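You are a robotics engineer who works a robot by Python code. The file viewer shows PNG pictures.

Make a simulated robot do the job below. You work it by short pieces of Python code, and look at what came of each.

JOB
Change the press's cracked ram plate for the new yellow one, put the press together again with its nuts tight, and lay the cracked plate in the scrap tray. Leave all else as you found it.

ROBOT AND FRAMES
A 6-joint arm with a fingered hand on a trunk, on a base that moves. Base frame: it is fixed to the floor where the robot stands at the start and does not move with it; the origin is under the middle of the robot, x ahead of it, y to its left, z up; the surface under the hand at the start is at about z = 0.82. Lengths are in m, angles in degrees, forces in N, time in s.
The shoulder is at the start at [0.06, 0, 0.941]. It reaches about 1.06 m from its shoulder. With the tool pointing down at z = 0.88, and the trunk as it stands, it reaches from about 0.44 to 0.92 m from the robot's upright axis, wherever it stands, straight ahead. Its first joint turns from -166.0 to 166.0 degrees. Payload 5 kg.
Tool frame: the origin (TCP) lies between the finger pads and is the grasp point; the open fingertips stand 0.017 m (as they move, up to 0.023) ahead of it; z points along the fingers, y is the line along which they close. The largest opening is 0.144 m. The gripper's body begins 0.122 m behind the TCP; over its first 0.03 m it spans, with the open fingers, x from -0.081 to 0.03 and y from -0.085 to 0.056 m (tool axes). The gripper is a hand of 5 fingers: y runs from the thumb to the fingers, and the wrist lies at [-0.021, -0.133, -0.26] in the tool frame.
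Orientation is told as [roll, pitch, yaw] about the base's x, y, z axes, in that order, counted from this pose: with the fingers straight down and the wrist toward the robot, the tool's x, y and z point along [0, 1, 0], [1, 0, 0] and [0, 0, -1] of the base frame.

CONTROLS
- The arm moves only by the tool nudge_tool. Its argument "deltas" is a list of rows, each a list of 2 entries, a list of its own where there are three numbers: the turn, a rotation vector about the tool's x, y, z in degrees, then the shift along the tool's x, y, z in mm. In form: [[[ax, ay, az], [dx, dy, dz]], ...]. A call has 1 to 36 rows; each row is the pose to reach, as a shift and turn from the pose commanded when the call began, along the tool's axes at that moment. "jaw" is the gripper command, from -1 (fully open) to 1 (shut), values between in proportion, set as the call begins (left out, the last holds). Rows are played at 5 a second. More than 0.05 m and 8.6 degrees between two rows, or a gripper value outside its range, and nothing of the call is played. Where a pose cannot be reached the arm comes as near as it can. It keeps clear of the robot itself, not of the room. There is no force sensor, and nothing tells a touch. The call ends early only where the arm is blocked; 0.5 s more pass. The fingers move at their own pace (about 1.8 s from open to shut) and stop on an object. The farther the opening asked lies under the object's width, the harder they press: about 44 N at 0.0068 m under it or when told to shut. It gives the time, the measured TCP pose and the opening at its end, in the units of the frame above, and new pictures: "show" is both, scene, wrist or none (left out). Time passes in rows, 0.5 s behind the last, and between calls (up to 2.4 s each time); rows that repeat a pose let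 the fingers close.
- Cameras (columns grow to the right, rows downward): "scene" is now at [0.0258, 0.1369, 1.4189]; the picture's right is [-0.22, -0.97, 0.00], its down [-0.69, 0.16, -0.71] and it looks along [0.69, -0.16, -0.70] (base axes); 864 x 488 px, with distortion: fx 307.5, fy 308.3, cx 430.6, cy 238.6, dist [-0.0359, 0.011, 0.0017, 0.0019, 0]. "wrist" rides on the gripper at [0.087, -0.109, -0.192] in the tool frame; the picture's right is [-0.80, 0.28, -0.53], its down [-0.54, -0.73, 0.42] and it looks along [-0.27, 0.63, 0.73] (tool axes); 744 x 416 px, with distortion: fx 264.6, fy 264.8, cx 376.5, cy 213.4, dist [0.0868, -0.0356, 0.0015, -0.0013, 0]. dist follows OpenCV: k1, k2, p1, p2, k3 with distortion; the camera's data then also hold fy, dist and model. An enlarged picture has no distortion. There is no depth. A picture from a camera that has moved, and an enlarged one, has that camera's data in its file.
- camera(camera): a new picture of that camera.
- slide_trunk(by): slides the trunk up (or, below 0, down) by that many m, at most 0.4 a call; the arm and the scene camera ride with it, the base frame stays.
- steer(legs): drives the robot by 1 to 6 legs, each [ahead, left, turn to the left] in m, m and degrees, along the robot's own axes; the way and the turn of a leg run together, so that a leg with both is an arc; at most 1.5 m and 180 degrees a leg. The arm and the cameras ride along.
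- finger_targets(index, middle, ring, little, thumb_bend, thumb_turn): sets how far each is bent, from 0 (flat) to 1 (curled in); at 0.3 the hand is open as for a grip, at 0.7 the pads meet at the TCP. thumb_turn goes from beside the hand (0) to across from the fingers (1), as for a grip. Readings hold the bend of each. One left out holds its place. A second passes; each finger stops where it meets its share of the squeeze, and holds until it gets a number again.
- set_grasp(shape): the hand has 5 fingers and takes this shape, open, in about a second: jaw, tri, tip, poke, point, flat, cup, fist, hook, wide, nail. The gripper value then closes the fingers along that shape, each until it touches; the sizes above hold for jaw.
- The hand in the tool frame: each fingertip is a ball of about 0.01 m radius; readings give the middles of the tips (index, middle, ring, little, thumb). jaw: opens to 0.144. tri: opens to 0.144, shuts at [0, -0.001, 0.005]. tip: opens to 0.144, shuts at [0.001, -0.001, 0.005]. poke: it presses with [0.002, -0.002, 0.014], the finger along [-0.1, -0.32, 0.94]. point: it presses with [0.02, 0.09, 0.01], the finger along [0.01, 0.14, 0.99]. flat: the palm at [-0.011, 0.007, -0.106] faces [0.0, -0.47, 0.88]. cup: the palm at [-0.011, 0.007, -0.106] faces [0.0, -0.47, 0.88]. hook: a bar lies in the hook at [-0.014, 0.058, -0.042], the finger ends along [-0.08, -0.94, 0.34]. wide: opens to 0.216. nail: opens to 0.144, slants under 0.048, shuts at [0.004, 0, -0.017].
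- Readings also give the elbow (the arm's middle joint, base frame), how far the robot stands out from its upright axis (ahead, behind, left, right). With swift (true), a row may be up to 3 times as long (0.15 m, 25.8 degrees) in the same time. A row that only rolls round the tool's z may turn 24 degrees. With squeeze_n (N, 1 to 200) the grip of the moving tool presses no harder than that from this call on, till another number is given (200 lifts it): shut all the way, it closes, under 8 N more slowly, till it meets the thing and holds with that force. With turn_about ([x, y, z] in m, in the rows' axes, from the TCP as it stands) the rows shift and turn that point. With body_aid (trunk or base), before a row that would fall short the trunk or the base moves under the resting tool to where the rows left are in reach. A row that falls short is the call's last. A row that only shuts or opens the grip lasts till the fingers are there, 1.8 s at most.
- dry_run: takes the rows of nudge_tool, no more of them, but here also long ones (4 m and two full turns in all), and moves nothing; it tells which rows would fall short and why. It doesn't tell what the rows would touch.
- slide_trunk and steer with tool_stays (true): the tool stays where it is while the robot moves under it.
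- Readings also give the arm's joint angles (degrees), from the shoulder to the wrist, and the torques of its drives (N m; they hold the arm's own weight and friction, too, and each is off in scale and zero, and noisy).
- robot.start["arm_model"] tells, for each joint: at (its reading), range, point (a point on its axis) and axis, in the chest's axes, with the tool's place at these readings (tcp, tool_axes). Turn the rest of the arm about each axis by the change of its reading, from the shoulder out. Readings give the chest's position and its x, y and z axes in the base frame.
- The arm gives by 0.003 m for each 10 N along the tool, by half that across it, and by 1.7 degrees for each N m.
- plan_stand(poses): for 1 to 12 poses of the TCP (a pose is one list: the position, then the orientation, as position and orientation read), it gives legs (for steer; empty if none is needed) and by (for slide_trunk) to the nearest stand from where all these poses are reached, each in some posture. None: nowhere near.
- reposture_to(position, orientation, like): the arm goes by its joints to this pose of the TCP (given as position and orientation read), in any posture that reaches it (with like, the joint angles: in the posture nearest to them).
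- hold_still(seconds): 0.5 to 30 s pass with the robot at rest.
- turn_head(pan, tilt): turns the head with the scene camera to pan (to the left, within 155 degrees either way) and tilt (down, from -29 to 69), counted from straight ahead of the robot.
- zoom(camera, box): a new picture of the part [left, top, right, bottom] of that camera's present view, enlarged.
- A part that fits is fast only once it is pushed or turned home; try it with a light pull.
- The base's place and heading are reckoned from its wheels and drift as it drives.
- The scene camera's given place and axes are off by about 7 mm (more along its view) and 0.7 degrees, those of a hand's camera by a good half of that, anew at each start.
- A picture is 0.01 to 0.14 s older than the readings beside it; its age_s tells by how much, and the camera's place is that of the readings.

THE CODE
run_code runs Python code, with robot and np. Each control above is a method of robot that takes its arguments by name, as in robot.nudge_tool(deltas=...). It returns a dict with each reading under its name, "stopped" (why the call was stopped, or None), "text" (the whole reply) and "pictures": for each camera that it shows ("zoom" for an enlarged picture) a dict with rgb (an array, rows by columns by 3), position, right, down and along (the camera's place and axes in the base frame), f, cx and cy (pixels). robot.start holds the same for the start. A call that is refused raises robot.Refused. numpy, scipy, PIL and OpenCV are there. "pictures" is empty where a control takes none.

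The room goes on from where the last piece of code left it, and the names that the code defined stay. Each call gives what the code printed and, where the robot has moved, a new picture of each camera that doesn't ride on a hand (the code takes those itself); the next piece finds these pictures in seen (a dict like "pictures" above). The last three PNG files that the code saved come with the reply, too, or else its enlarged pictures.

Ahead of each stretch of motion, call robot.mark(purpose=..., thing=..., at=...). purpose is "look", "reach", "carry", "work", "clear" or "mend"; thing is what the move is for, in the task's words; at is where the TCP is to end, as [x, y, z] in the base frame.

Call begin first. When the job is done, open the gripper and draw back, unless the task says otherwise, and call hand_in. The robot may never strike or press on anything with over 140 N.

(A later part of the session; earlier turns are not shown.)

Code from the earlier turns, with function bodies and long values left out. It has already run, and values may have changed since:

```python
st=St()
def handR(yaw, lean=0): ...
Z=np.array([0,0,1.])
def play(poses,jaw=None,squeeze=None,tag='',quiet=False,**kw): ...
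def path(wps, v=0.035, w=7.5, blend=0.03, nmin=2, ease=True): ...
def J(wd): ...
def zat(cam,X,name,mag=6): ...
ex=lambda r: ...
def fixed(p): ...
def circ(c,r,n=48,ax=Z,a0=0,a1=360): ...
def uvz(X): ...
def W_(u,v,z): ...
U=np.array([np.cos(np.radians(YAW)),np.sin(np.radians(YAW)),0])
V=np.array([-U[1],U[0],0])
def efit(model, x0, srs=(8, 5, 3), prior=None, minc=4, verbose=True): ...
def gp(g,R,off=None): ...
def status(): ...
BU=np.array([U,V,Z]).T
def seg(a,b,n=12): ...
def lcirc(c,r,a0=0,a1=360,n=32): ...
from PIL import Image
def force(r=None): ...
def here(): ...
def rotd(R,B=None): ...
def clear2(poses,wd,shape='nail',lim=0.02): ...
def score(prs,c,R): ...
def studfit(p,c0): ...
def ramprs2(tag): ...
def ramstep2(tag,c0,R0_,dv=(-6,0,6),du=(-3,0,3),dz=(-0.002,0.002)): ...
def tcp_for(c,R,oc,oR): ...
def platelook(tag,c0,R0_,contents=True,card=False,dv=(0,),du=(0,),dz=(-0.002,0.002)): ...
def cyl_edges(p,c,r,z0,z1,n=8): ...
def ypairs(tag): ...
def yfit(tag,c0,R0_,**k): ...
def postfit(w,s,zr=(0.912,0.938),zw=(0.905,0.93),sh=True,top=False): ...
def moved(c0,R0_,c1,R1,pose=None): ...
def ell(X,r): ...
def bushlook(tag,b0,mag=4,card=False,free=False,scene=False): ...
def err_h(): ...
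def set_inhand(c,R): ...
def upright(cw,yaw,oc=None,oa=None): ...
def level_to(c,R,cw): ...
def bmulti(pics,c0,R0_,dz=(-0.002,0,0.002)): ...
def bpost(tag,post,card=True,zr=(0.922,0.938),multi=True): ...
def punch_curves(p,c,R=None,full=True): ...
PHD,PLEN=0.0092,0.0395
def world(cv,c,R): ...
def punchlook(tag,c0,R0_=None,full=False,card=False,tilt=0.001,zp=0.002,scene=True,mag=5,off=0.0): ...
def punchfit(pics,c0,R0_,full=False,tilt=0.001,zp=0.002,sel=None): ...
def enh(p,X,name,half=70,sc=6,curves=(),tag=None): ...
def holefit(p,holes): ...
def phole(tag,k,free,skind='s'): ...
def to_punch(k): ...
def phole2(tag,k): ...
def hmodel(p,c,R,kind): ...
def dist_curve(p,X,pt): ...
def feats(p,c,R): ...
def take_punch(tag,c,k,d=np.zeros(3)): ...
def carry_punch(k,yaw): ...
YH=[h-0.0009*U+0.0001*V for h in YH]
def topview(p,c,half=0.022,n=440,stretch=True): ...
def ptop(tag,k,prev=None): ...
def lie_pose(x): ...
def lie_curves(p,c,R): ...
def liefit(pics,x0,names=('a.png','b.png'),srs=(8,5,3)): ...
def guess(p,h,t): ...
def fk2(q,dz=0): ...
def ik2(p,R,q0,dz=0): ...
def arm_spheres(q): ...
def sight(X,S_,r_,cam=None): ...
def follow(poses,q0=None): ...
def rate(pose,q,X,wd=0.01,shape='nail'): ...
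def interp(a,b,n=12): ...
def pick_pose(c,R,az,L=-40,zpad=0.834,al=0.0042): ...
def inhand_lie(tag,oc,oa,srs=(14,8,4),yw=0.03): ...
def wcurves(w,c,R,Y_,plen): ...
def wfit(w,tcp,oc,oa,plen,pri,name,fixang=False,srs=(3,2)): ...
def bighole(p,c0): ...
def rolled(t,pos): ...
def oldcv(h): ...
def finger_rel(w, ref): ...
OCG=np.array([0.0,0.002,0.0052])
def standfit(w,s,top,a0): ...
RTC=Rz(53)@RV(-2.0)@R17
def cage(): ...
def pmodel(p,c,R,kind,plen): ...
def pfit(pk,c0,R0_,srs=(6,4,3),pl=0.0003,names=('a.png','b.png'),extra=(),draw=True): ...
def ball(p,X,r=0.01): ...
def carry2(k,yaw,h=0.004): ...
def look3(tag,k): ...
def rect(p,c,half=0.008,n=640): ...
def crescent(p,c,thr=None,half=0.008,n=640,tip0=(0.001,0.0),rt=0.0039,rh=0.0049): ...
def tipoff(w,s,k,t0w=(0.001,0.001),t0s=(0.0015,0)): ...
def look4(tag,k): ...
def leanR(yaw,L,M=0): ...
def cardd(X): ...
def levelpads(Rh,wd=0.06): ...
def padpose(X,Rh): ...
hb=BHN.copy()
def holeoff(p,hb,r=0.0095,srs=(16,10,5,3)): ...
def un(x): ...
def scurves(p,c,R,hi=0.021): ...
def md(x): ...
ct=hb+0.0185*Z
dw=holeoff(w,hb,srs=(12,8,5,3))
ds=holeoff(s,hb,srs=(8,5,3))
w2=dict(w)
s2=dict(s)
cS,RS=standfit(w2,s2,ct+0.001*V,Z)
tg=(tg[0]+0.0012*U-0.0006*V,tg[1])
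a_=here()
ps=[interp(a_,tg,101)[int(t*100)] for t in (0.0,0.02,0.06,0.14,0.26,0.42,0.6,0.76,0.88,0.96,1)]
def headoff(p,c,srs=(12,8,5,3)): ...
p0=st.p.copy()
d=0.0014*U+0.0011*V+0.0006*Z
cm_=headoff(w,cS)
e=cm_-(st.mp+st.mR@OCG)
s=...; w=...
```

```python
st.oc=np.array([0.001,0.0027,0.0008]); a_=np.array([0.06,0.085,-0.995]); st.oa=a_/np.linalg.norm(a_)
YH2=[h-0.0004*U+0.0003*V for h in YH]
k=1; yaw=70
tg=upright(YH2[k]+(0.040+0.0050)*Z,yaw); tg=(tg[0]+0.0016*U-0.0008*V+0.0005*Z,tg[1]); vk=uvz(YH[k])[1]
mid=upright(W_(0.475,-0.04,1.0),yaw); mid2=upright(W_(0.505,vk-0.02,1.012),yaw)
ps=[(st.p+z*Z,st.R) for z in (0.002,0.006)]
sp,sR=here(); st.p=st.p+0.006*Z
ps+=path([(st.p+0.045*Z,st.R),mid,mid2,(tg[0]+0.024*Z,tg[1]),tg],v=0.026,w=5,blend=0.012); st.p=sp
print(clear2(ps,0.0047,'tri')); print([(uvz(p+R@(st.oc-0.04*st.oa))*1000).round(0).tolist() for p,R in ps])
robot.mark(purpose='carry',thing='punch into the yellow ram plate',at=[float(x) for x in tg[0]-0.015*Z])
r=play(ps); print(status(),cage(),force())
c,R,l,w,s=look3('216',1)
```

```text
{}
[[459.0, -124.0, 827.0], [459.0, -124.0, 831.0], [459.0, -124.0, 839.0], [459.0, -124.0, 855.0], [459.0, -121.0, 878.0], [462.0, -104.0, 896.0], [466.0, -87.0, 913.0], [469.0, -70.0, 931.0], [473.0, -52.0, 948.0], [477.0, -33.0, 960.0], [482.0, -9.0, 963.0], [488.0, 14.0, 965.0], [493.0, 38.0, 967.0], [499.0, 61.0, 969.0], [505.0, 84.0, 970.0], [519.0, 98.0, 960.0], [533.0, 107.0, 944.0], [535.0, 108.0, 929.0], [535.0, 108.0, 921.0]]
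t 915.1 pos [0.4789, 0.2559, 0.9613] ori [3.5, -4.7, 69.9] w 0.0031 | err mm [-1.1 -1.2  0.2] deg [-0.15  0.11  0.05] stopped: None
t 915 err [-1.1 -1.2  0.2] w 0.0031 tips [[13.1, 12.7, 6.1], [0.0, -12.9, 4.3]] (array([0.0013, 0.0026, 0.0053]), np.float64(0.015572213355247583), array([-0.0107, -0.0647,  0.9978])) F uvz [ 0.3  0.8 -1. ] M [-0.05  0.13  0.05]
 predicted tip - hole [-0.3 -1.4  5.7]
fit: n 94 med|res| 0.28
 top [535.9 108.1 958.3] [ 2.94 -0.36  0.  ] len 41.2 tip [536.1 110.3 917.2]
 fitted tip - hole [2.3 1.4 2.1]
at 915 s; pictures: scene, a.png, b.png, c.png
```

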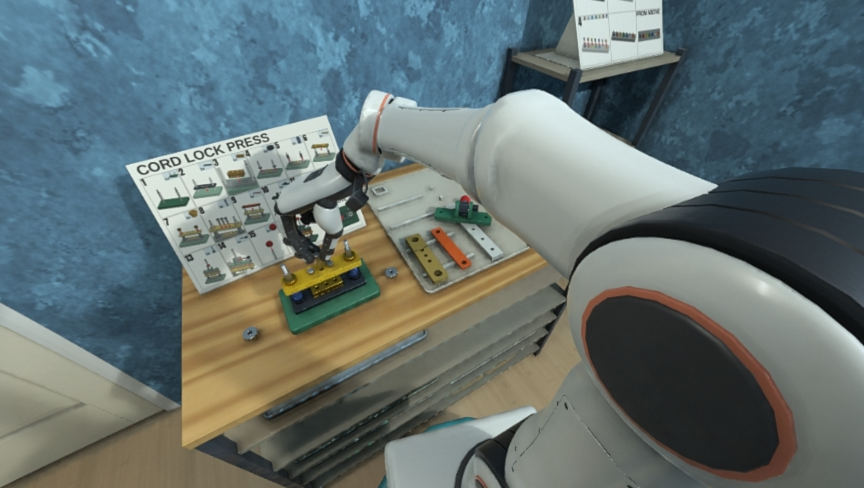

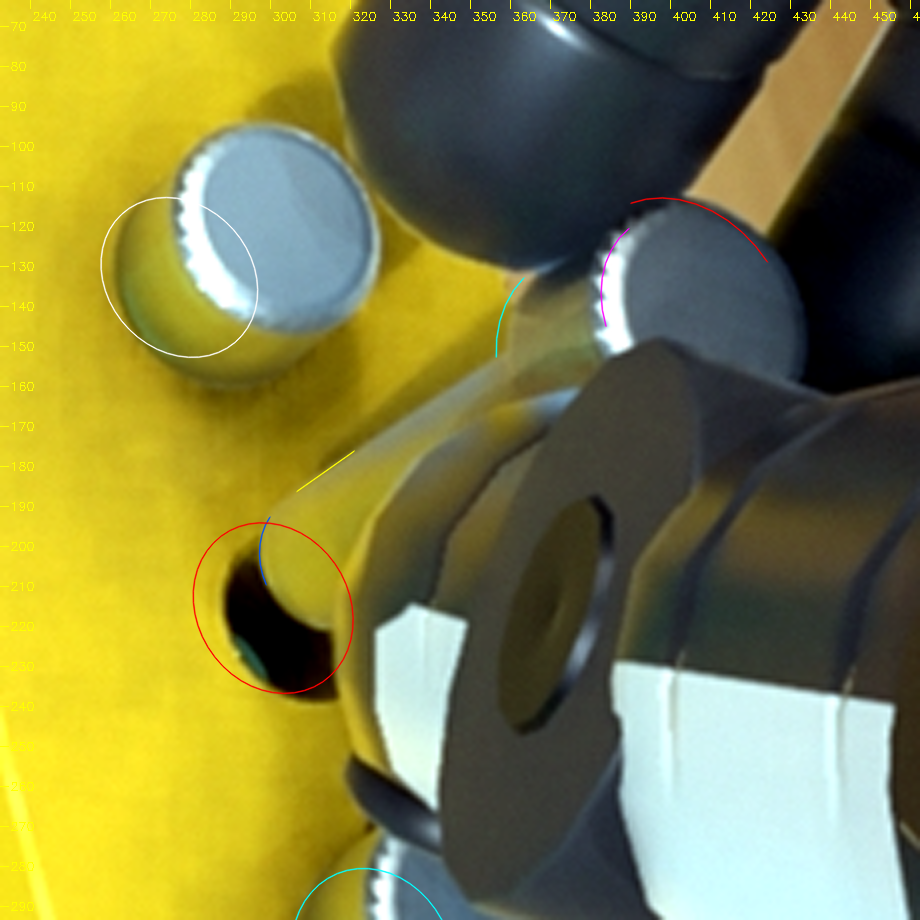

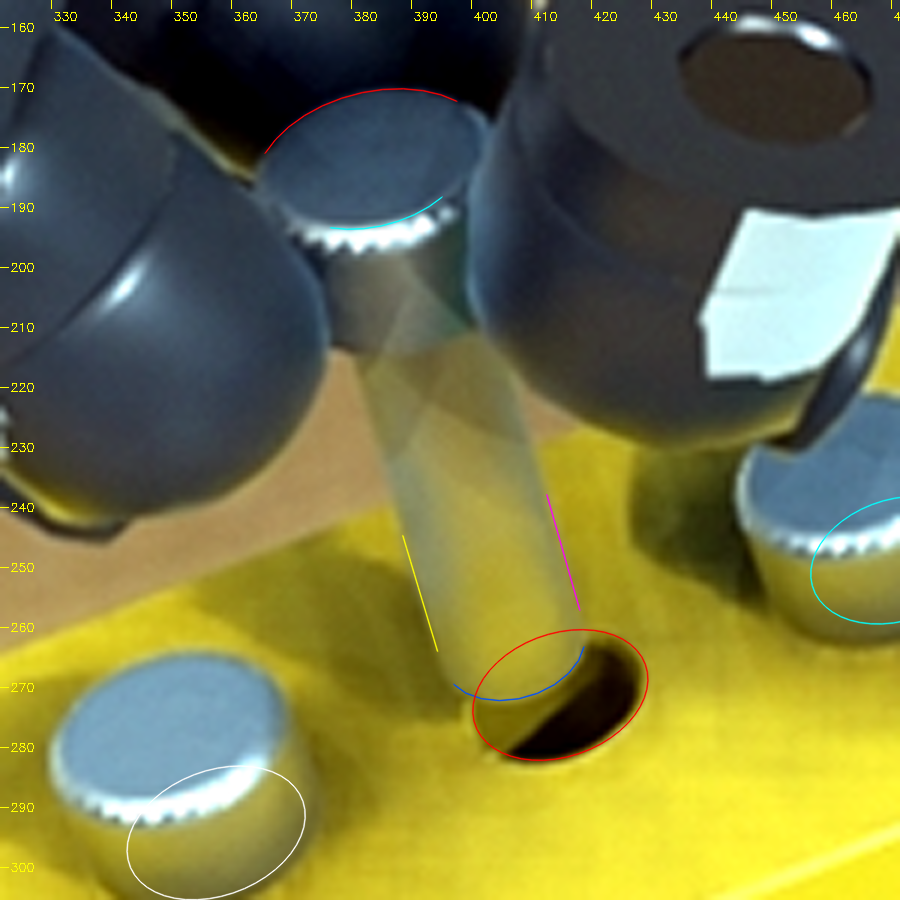

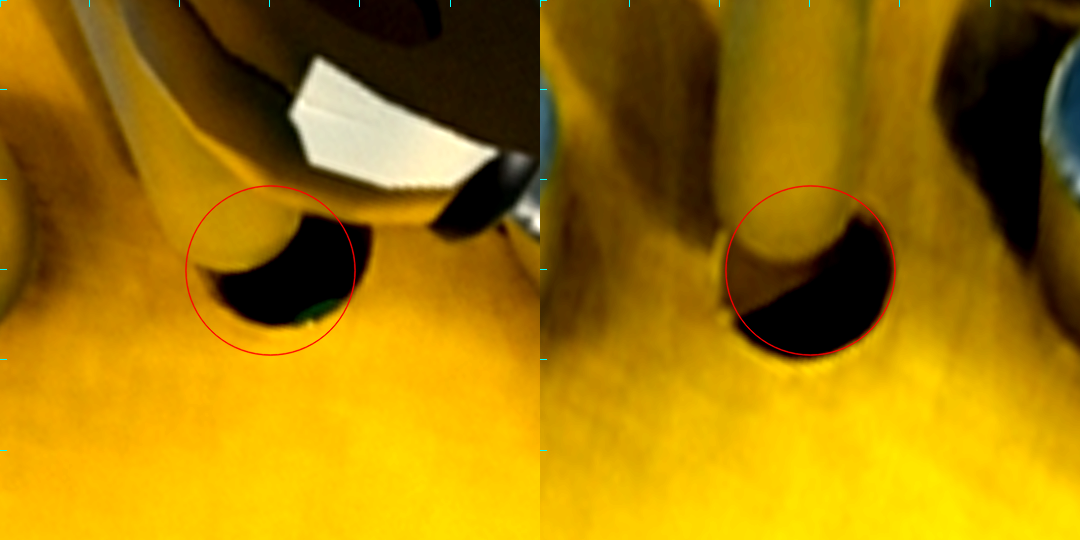

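```python
def rimoff(p,h,a0,a1,x0=(0,0),srs=(6,4,3),r=0.0048):
    aa=np.radians(np.linspace(a0,a1,30)); cv=lambda x: h+(x[0]+r*np.cos(aa))[:,None]*U+(x[1]+r*np.sin(aa))[:,None]*V
    x=efit(lambda x:[(p,cv(x))],np.array(x0,float),srs=srs,prior=np.array([0.003,0.003]),minc=3); return x[0]*U+x[1]*V
def shifted(p,d): q=dict(p); q['position']=p['position']-d; return q
dw=rimoff(w,YH[1],140,270,(0.0017,-0.0009)); ds=rimoff(s,YH[1],150,300); print(uvz(dw)*1000,uvz(ds)*1000)
w2,s2=shifted(w,dw),shifted(s,ds)
c,R,l=pfit([(w2,'wt'),(s2,'st')],YH[1]-0.0019*U-0.0008*V+0.047*Z,ex(np.radians(2.9)*U)@BU,srs=(5,3,2),pl=0.0002,extra=[circ(YH[1],0.0048)])
print(' fitted tip - hole',(uvz(c-l*R[:,2]-YH[1])*1000).round(1))
```

```text
fit: n 32 med|res| 0.24
fit: n 32 med|res| 0.01
[ 1.6699 -0.7937  0.    ] [-0.0542  0.3667  0.    ]
fit: n 93 med|res| 0.07
 top [532.2 107.8 961.8] [ 3.01  0.08 -0.  ] len 40.6 tip [532.2 109.9 921.2]
 fitted tip - hole [-1.6  1.1  6.1]
at 915 s; pictures: a.png, b.png
```

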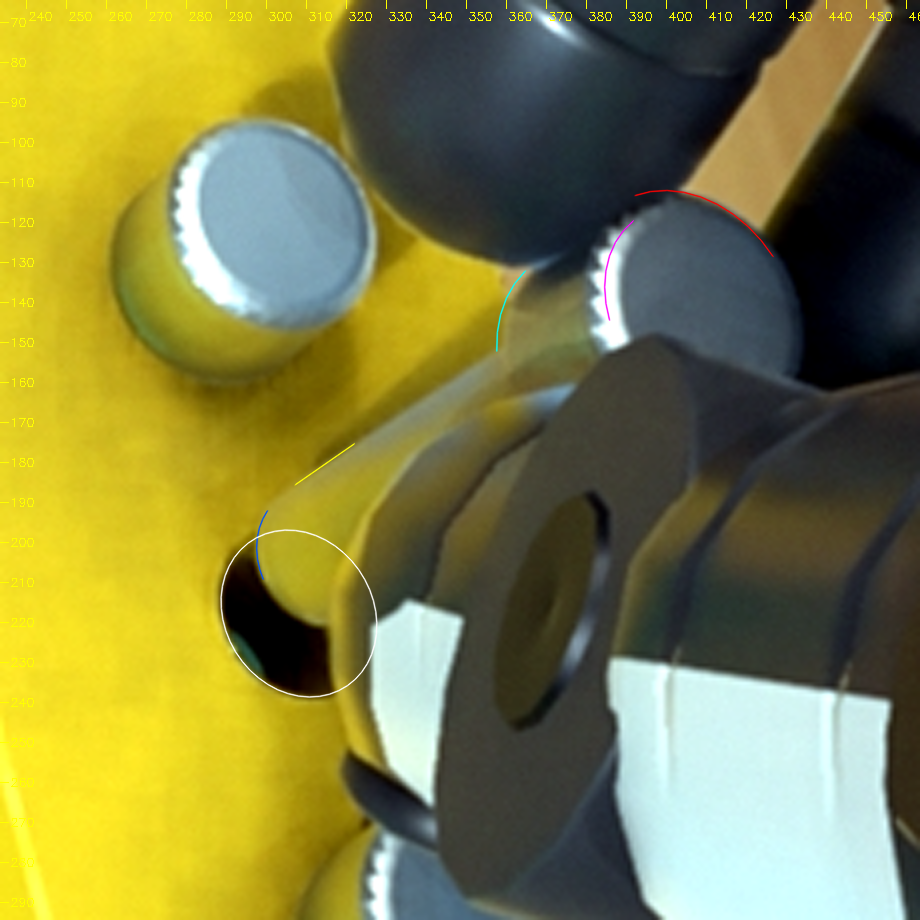

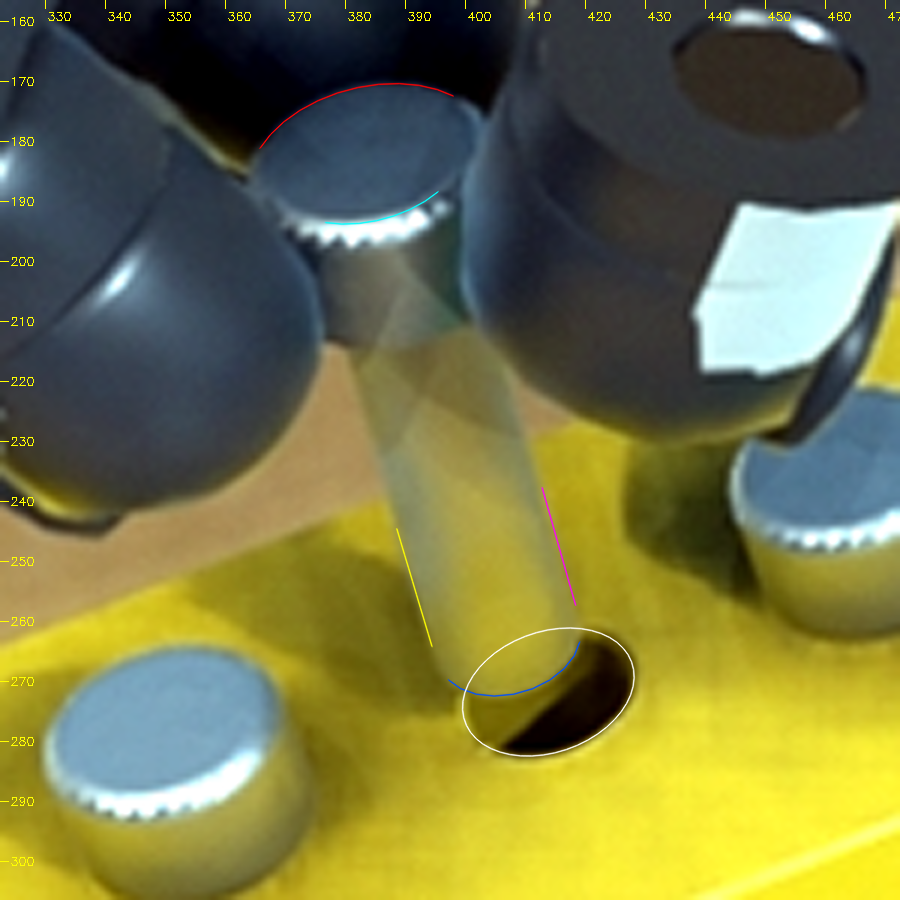

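```python
p0=st.p.copy(); d=0.0015*U-0.001*V
ocB=st.mR.T@(c+dw-st.mp); oaB=st.mR.T@R[:,2]; st.oc,st.oa=ocB,oaB; print(ocB,oaB)
r=play([(p0+d*t-z*Z,st.R) for t,z in ((0.6,0.0012),(1,0.003),(1,0.0043))]); print(status(),cage(),force())
w,s=look4('217',1)
def tipfit(w,s,k,guess):
    dw=rimoff(w,YH[k],150,270,srs=(9,6,4,3)); ds=rimoff(s,YH[k],130,310); print('rim',uvz(dw)*1000,uvz(ds)*1000)
    return dw,ds
dw,ds=tipfit(w,s,1,None)
Image.fromarray(np.hstack([topview(shifted(p,d_),YH[1],half=0.010,n=600,stretch=False) for p,d_ in ((w,dw),(s,ds))])).save('c.png')
```

```text
[ 0.0005  0.0025 -0.0002] [ 0.0282  0.0409 -0.9988]
t 916.2 pos [0.4811, 0.2558, 0.9565] ori [3.3, -4.7, 69.9] w 0.0029 | err mm [-0.6 -0.7 -0.3] deg [-0.22 -0.08  0.03] stopped: None
t 916 err [-0.6 -0.7 -0.3] w 0.0029 tips [[12.6, 12.1, 5.0], [-0.1, -12.1, 4.0]] (array([0.0008, 0.0029, 0.0048]), np.float64(0.015009941584979562), array([ 0.0317, -0.0579,  0.9978])) F uvz [ 0.6  1.1 -3.1] M [-0.01 -0.07 -0.14]
 predicted tip - hole [ 2.2 -0.5  1.9]
fit: n 32 med|res| 0.02
fit: n 32 med|res| 0.02
rim [0.409  0.8026 0.    ] [-0.0974  0.3399  0.    ]
at 916 s; pictures: scene, a.png, b.png, c.png
```

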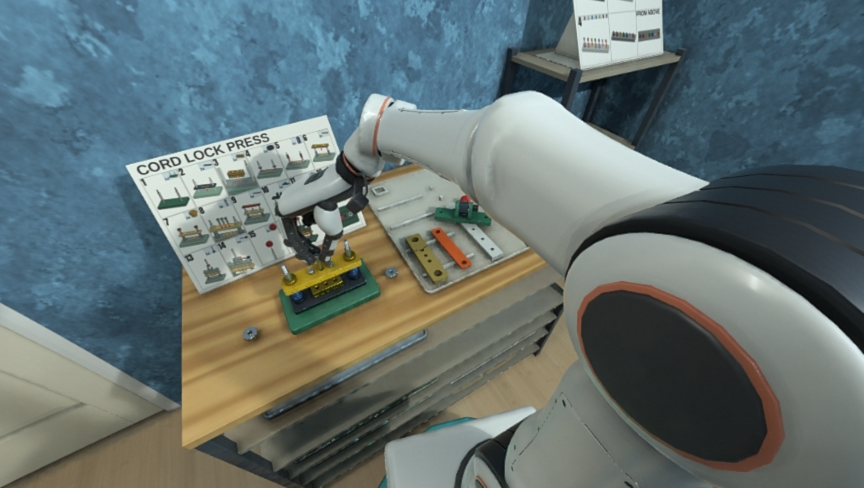

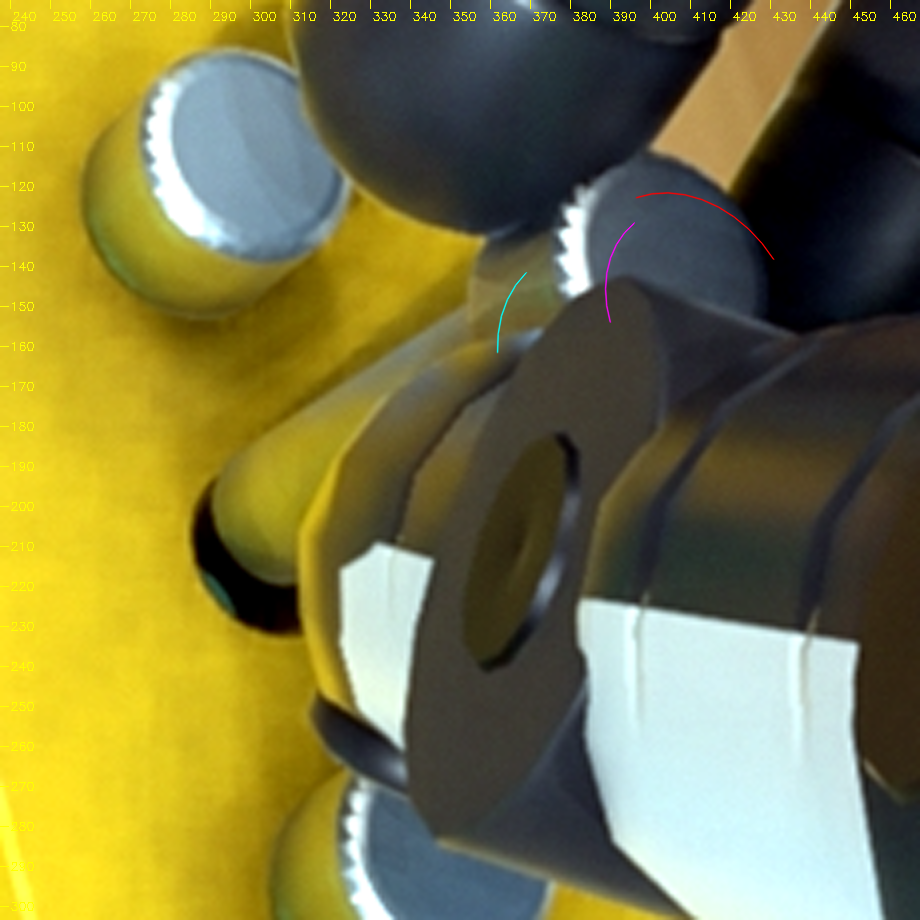

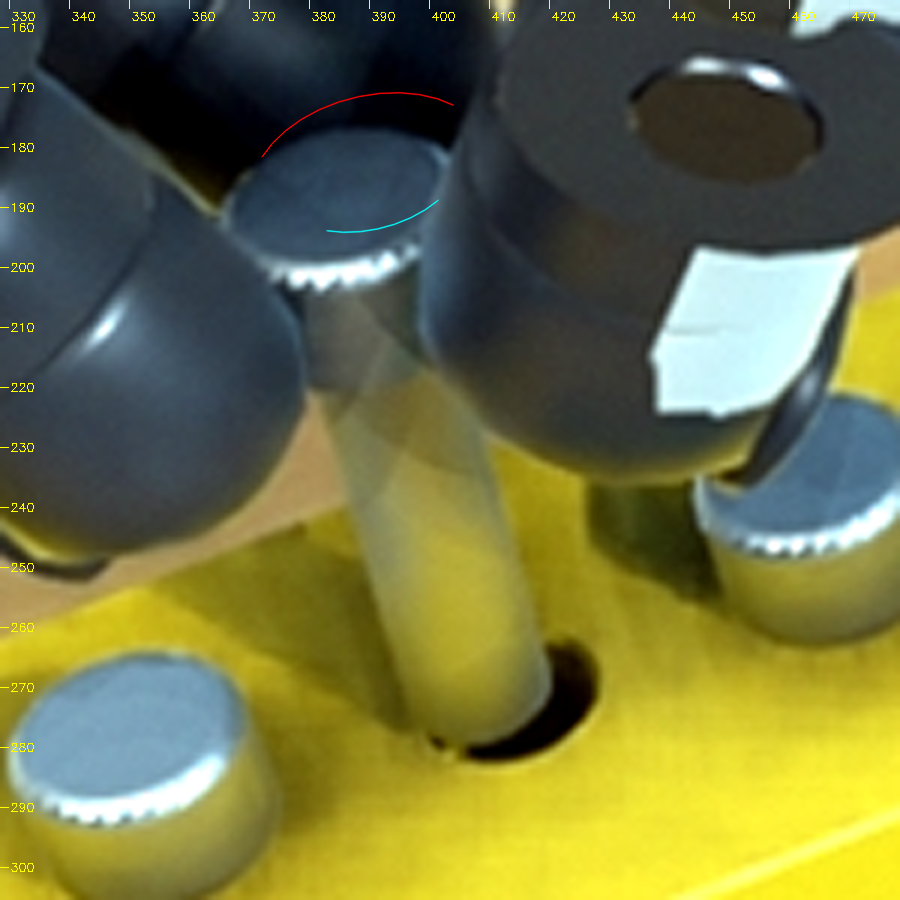

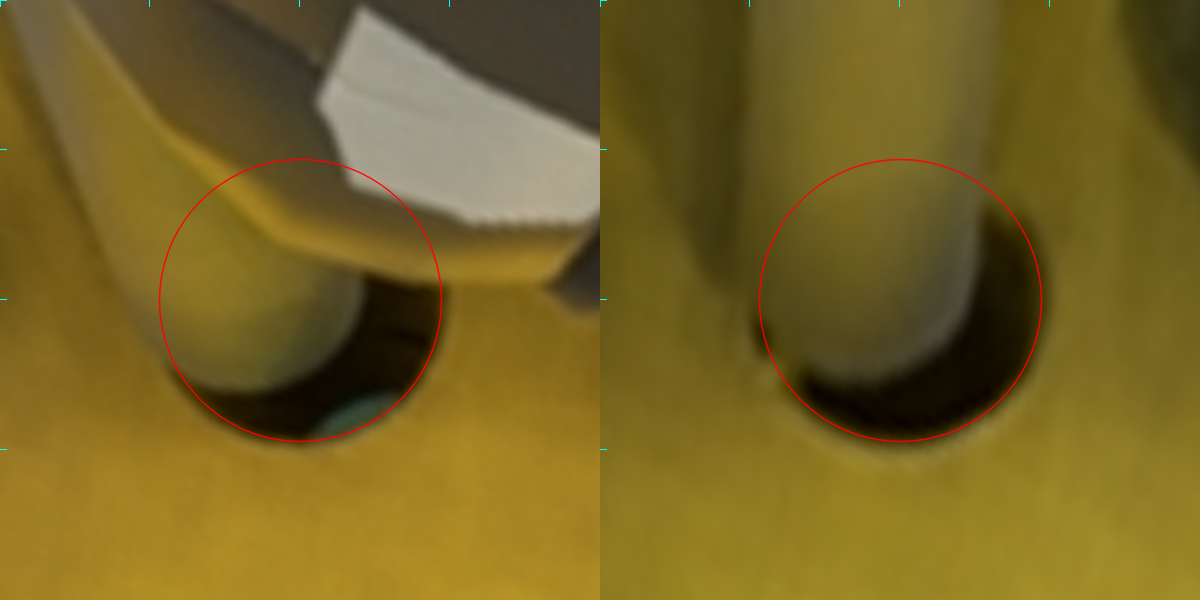

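```python
p0=st.p.copy(); d=-0.0002*U-0.0012*V+0.0002*Z
r=play([(p0+d,st.R)]*2); print(status(),cage(),force())
def look5(tag,k):
    w,s=look4(tag,k); dw,ds=tipfit(w,s,k,None)
    Image.fromarray(np.hstack([topview(shifted(p,d_),YH[k],half=0.010,n=600,stretch=False) for p,d_ in ((w,dw),(s,ds))])).save('c.png'); return w,s
w,s=look5('218',1)
```

```text
t 917.1 pos [0.4798, 0.2543, 0.9569] ori [3.3, -4.7, 69.9] w 0.002 | err mm [-2.1 -1.  -0.1] deg [-0.22 -0.08  0.03] stopped: None
t 917 err [-2.1 -1.  -0.1] w 0.0020 tips [[12.5, 11.9, 6.0], [0.4, -12.7, 5.1]] (array([0.0007, 0.0024, 0.0056]), np.float64(0.015143597115487684), array([-0.0107, -0.0313,  0.9995])) F uvz [-0.   0.2 -2.7] M [ 0.27 -0.23 -0.  ]
 predicted tip - hole [ 0.5 -1.6  2.3]
fit: n 29 med|res| 0.04
fit: n 31 med|res| 0.25
rim [ 1.6651 -0.0705  0.    ] [-0.1441  0.0559  0.    ]
at 917 s; pictures: scene, a.png, b.png, c.png
```

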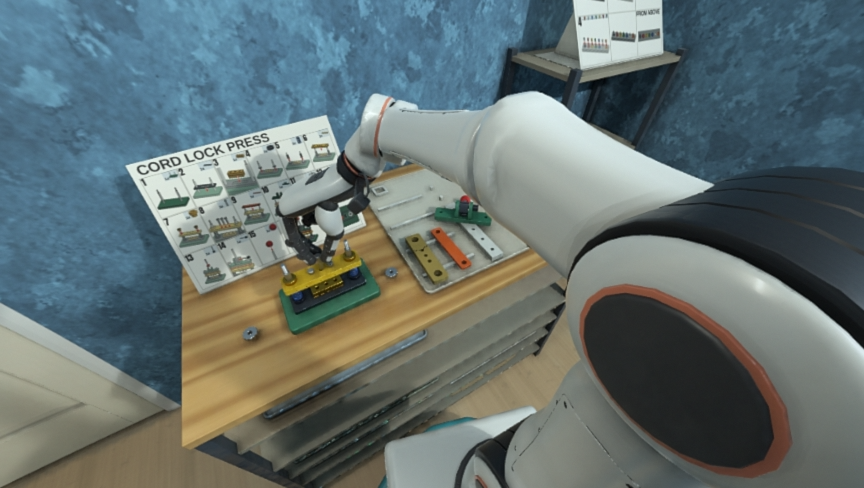

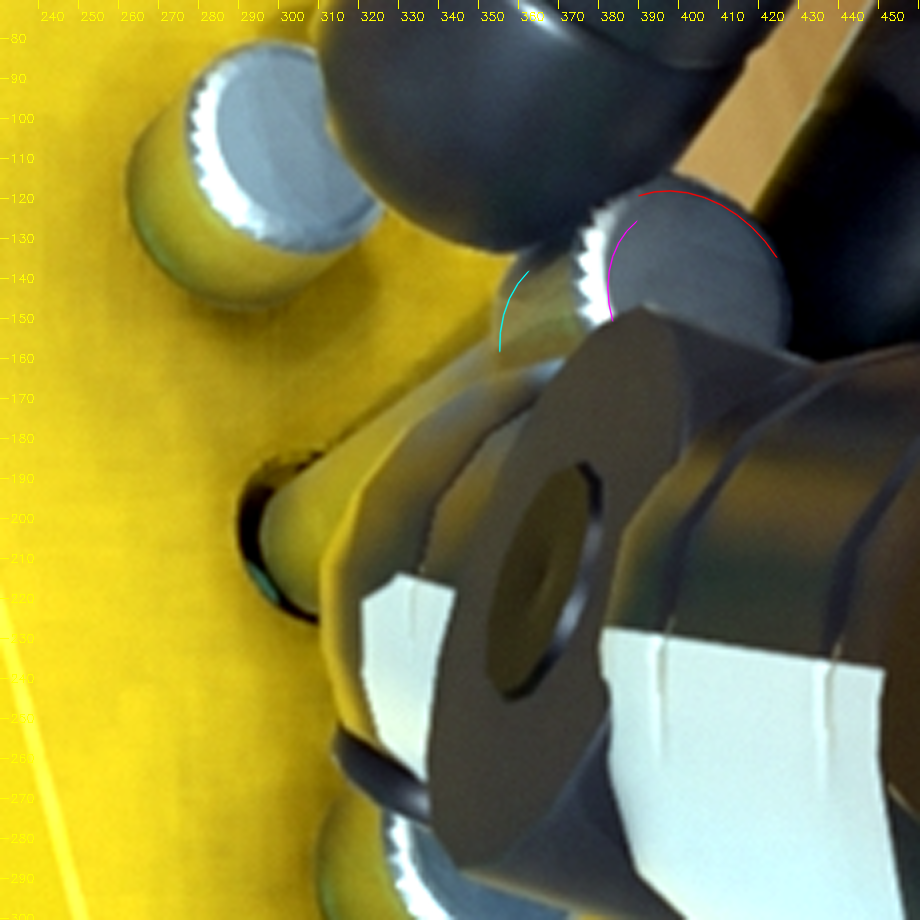

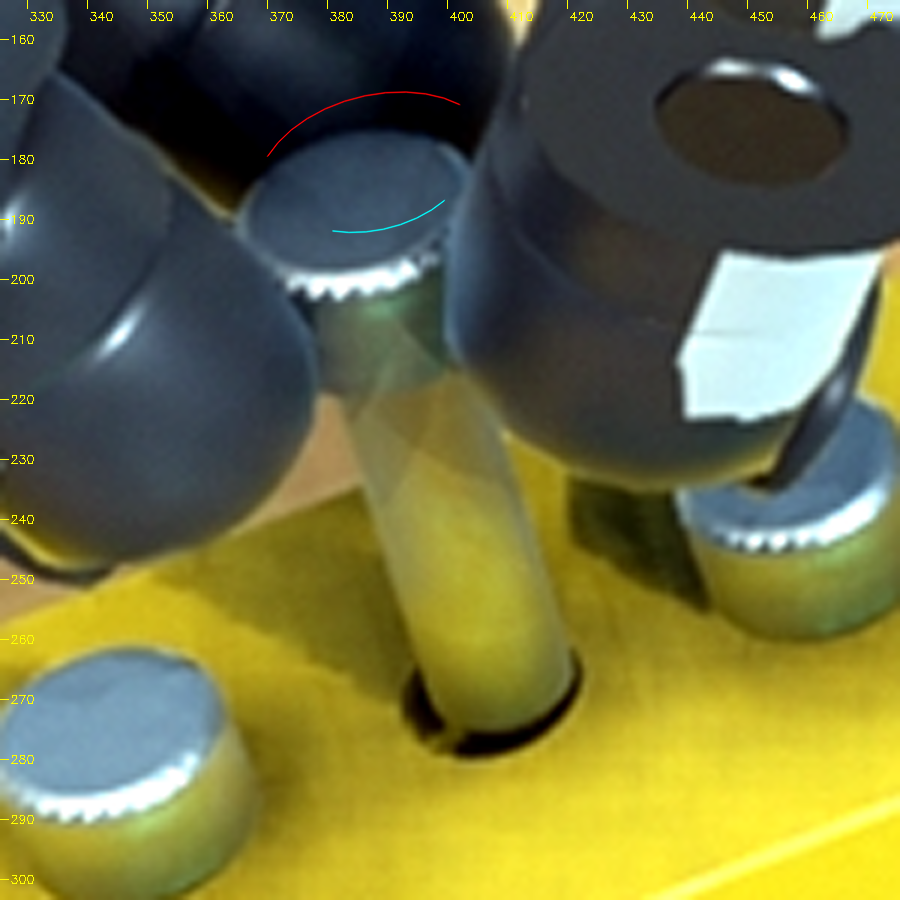

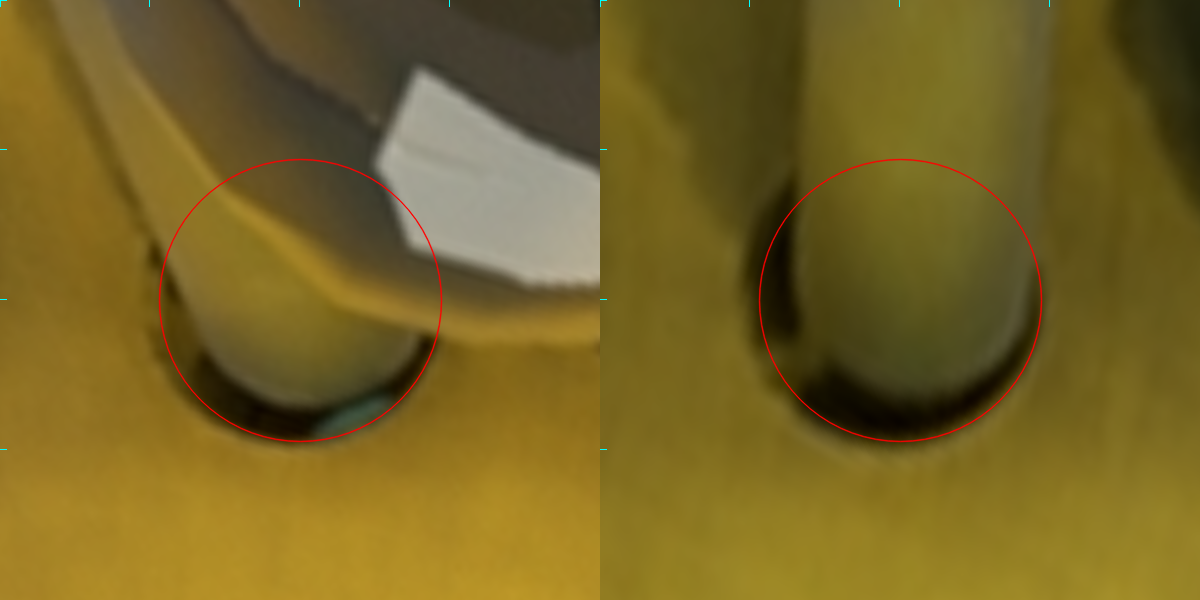

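```python
p0=st.p.copy(); d=0.0004*V
r=play([(p0+d-z*Z,st.R) for z in (0.0006,0.002,0.0035)]); print(status(),cage(),force())
w,s=look5('219',1)
```

```text
t 918.0 pos [0.4814, 0.2549, 0.9529] ori [3.3, -4.7, 69.9] w 0.0036 | err mm [-0.4 -0.8 -0.6] deg [-0.22 -0.08  0.03] stopped: None
t 918 err [-0.4 -0.8 -0.6] w 0.0036 tips [[12.4, 12.7, 7.0], [-0.1, -13.2, 3.8]] (array([0.001 , 0.0022, 0.0054]), np.float64(0.015545958479448759), array([-0.0447, -0.1012,  0.9939])) F uvz [-0.5 -0.6 -1.1] M [0.13 0.04 0.03]
 predicted tip - hole [ 2.2 -1.5 -1.7]
fit: n 28 med|res| 0.23
fit: n 32 med|res| 0.24
rim [0.3124 1.3926 0.    ] [-0.1594  0.1947  0.    ]
at 918 s; pictures: scene, a.png, b.png, c.png
```

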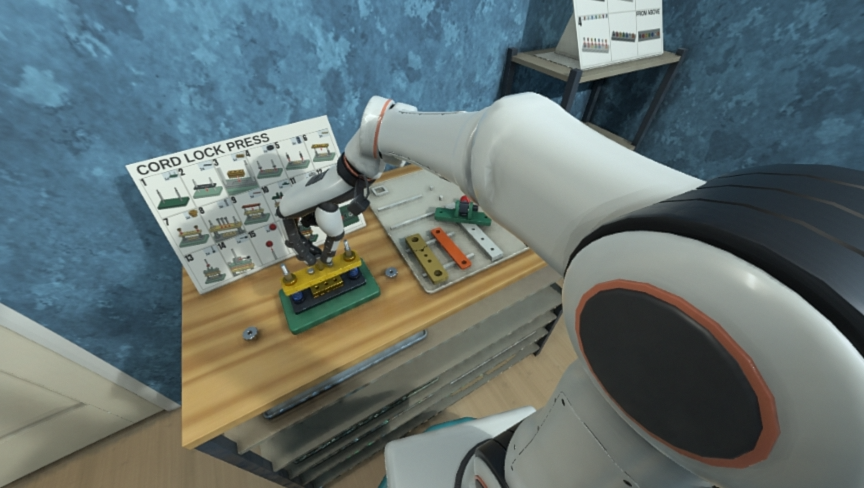

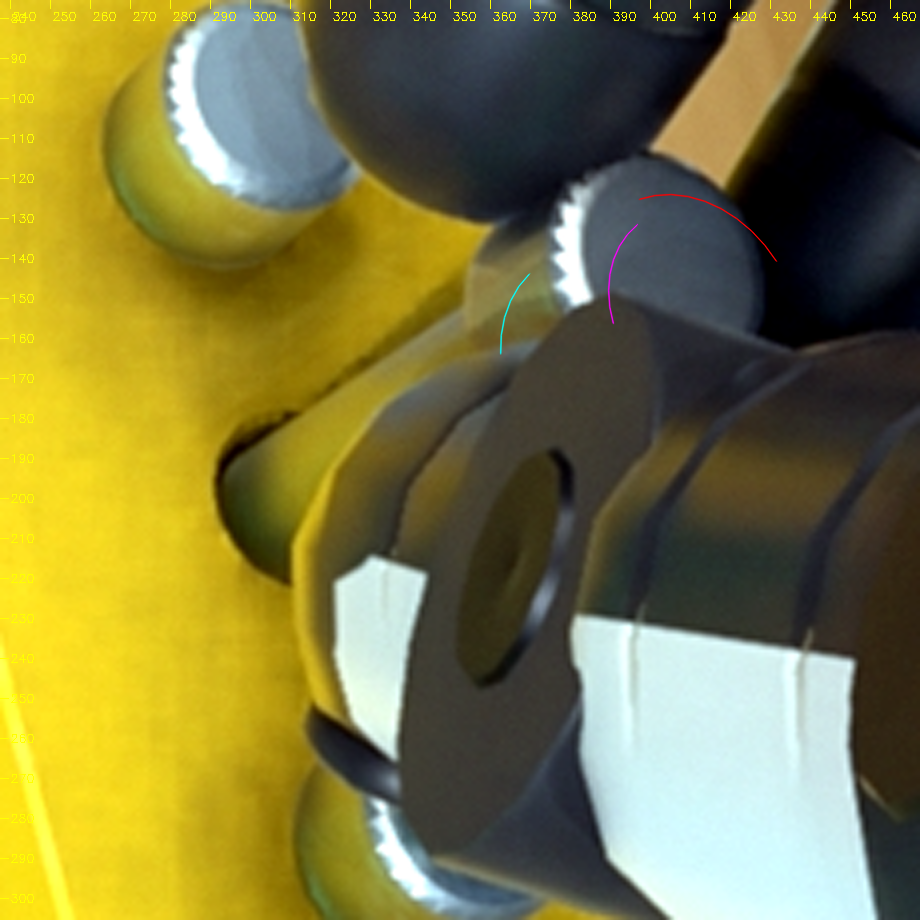

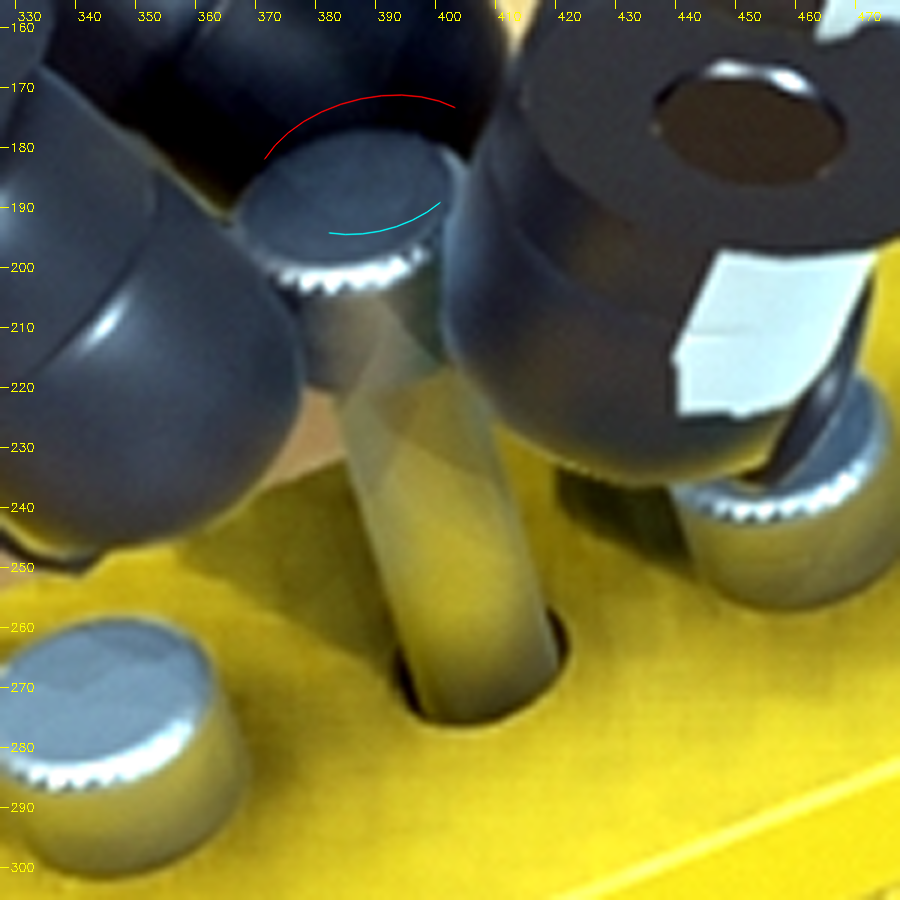

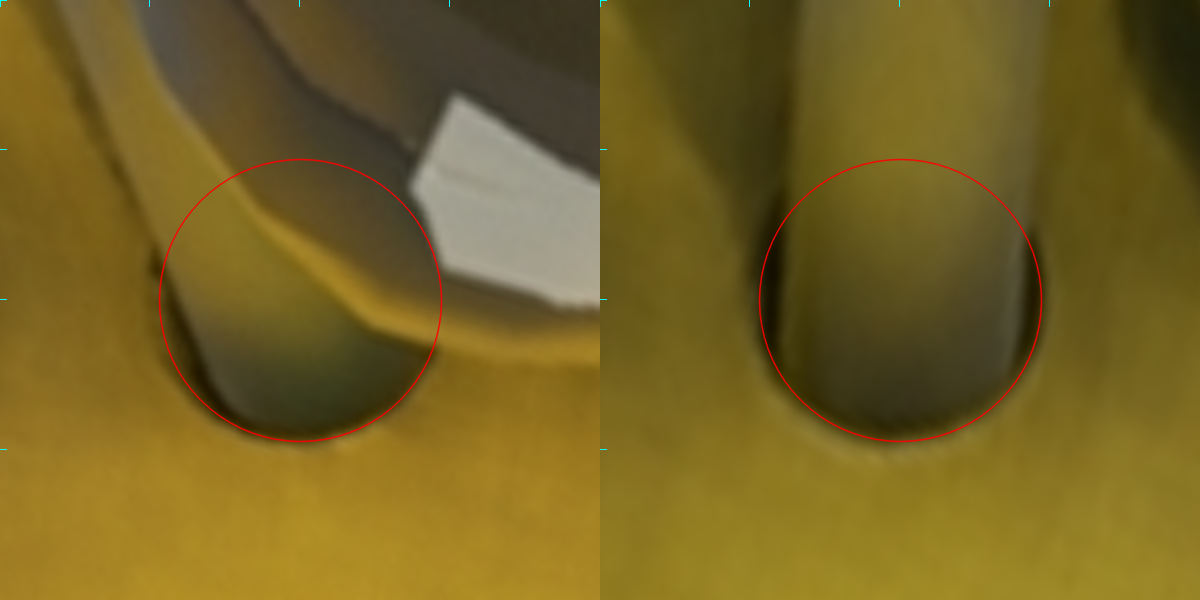

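```python
p0=st.p.copy()
r=play([(p0-z*Z,st.R) for z in (0.002,0.005,0.0075)]); print(status(),cage(),force())
robot.mark(purpose='clear',thing='punch',at=[float(x) for x in st.p+0.05*Z])
r=play([here()]*2,jaw=J(0.021)); print(status())
w,s=look4('220',1)
```

```text
t 919.2 pos [0.48, 0.2553, 0.9457] ori [3.3, -4.7, 69.9] w 0.0034 | err mm [-1.8 -0.4 -0.3] deg [-0.22 -0.08  0.03] stopped: None
t 919 err [-1.8 -0.4 -0.3] w 0.0034 tips [[12.4, 12.7, 7.0], [-0.1, -13.2, 3.8]] (array([0.001 , 0.0022, 0.0054]), np.float64(0.015545958479448759), array([-0.0447, -0.1012,  0.9939])) F uvz [-0.4  0.1 -1.8] M [0.18 0.09 0.06]
t 920.8 pos [0.4801, 0.2553, 0.9459] ori [3.3, -4.7, 69.9] w 0.0213 | err mm [-1.7 -0.4 -0.1] deg [-0.22 -0.08  0.03] stopped: None
t 921 err [-1.7 -0.4 -0.1] w 0.0213 tips [[13.3, 20.9, 4.8], [-0.5, -21.7, 3.6]]
 predicted tip - hole [ 1.1 -0.7 -8.7]
at 921 s; pictures: scene, a.png, b.png, c.png
```

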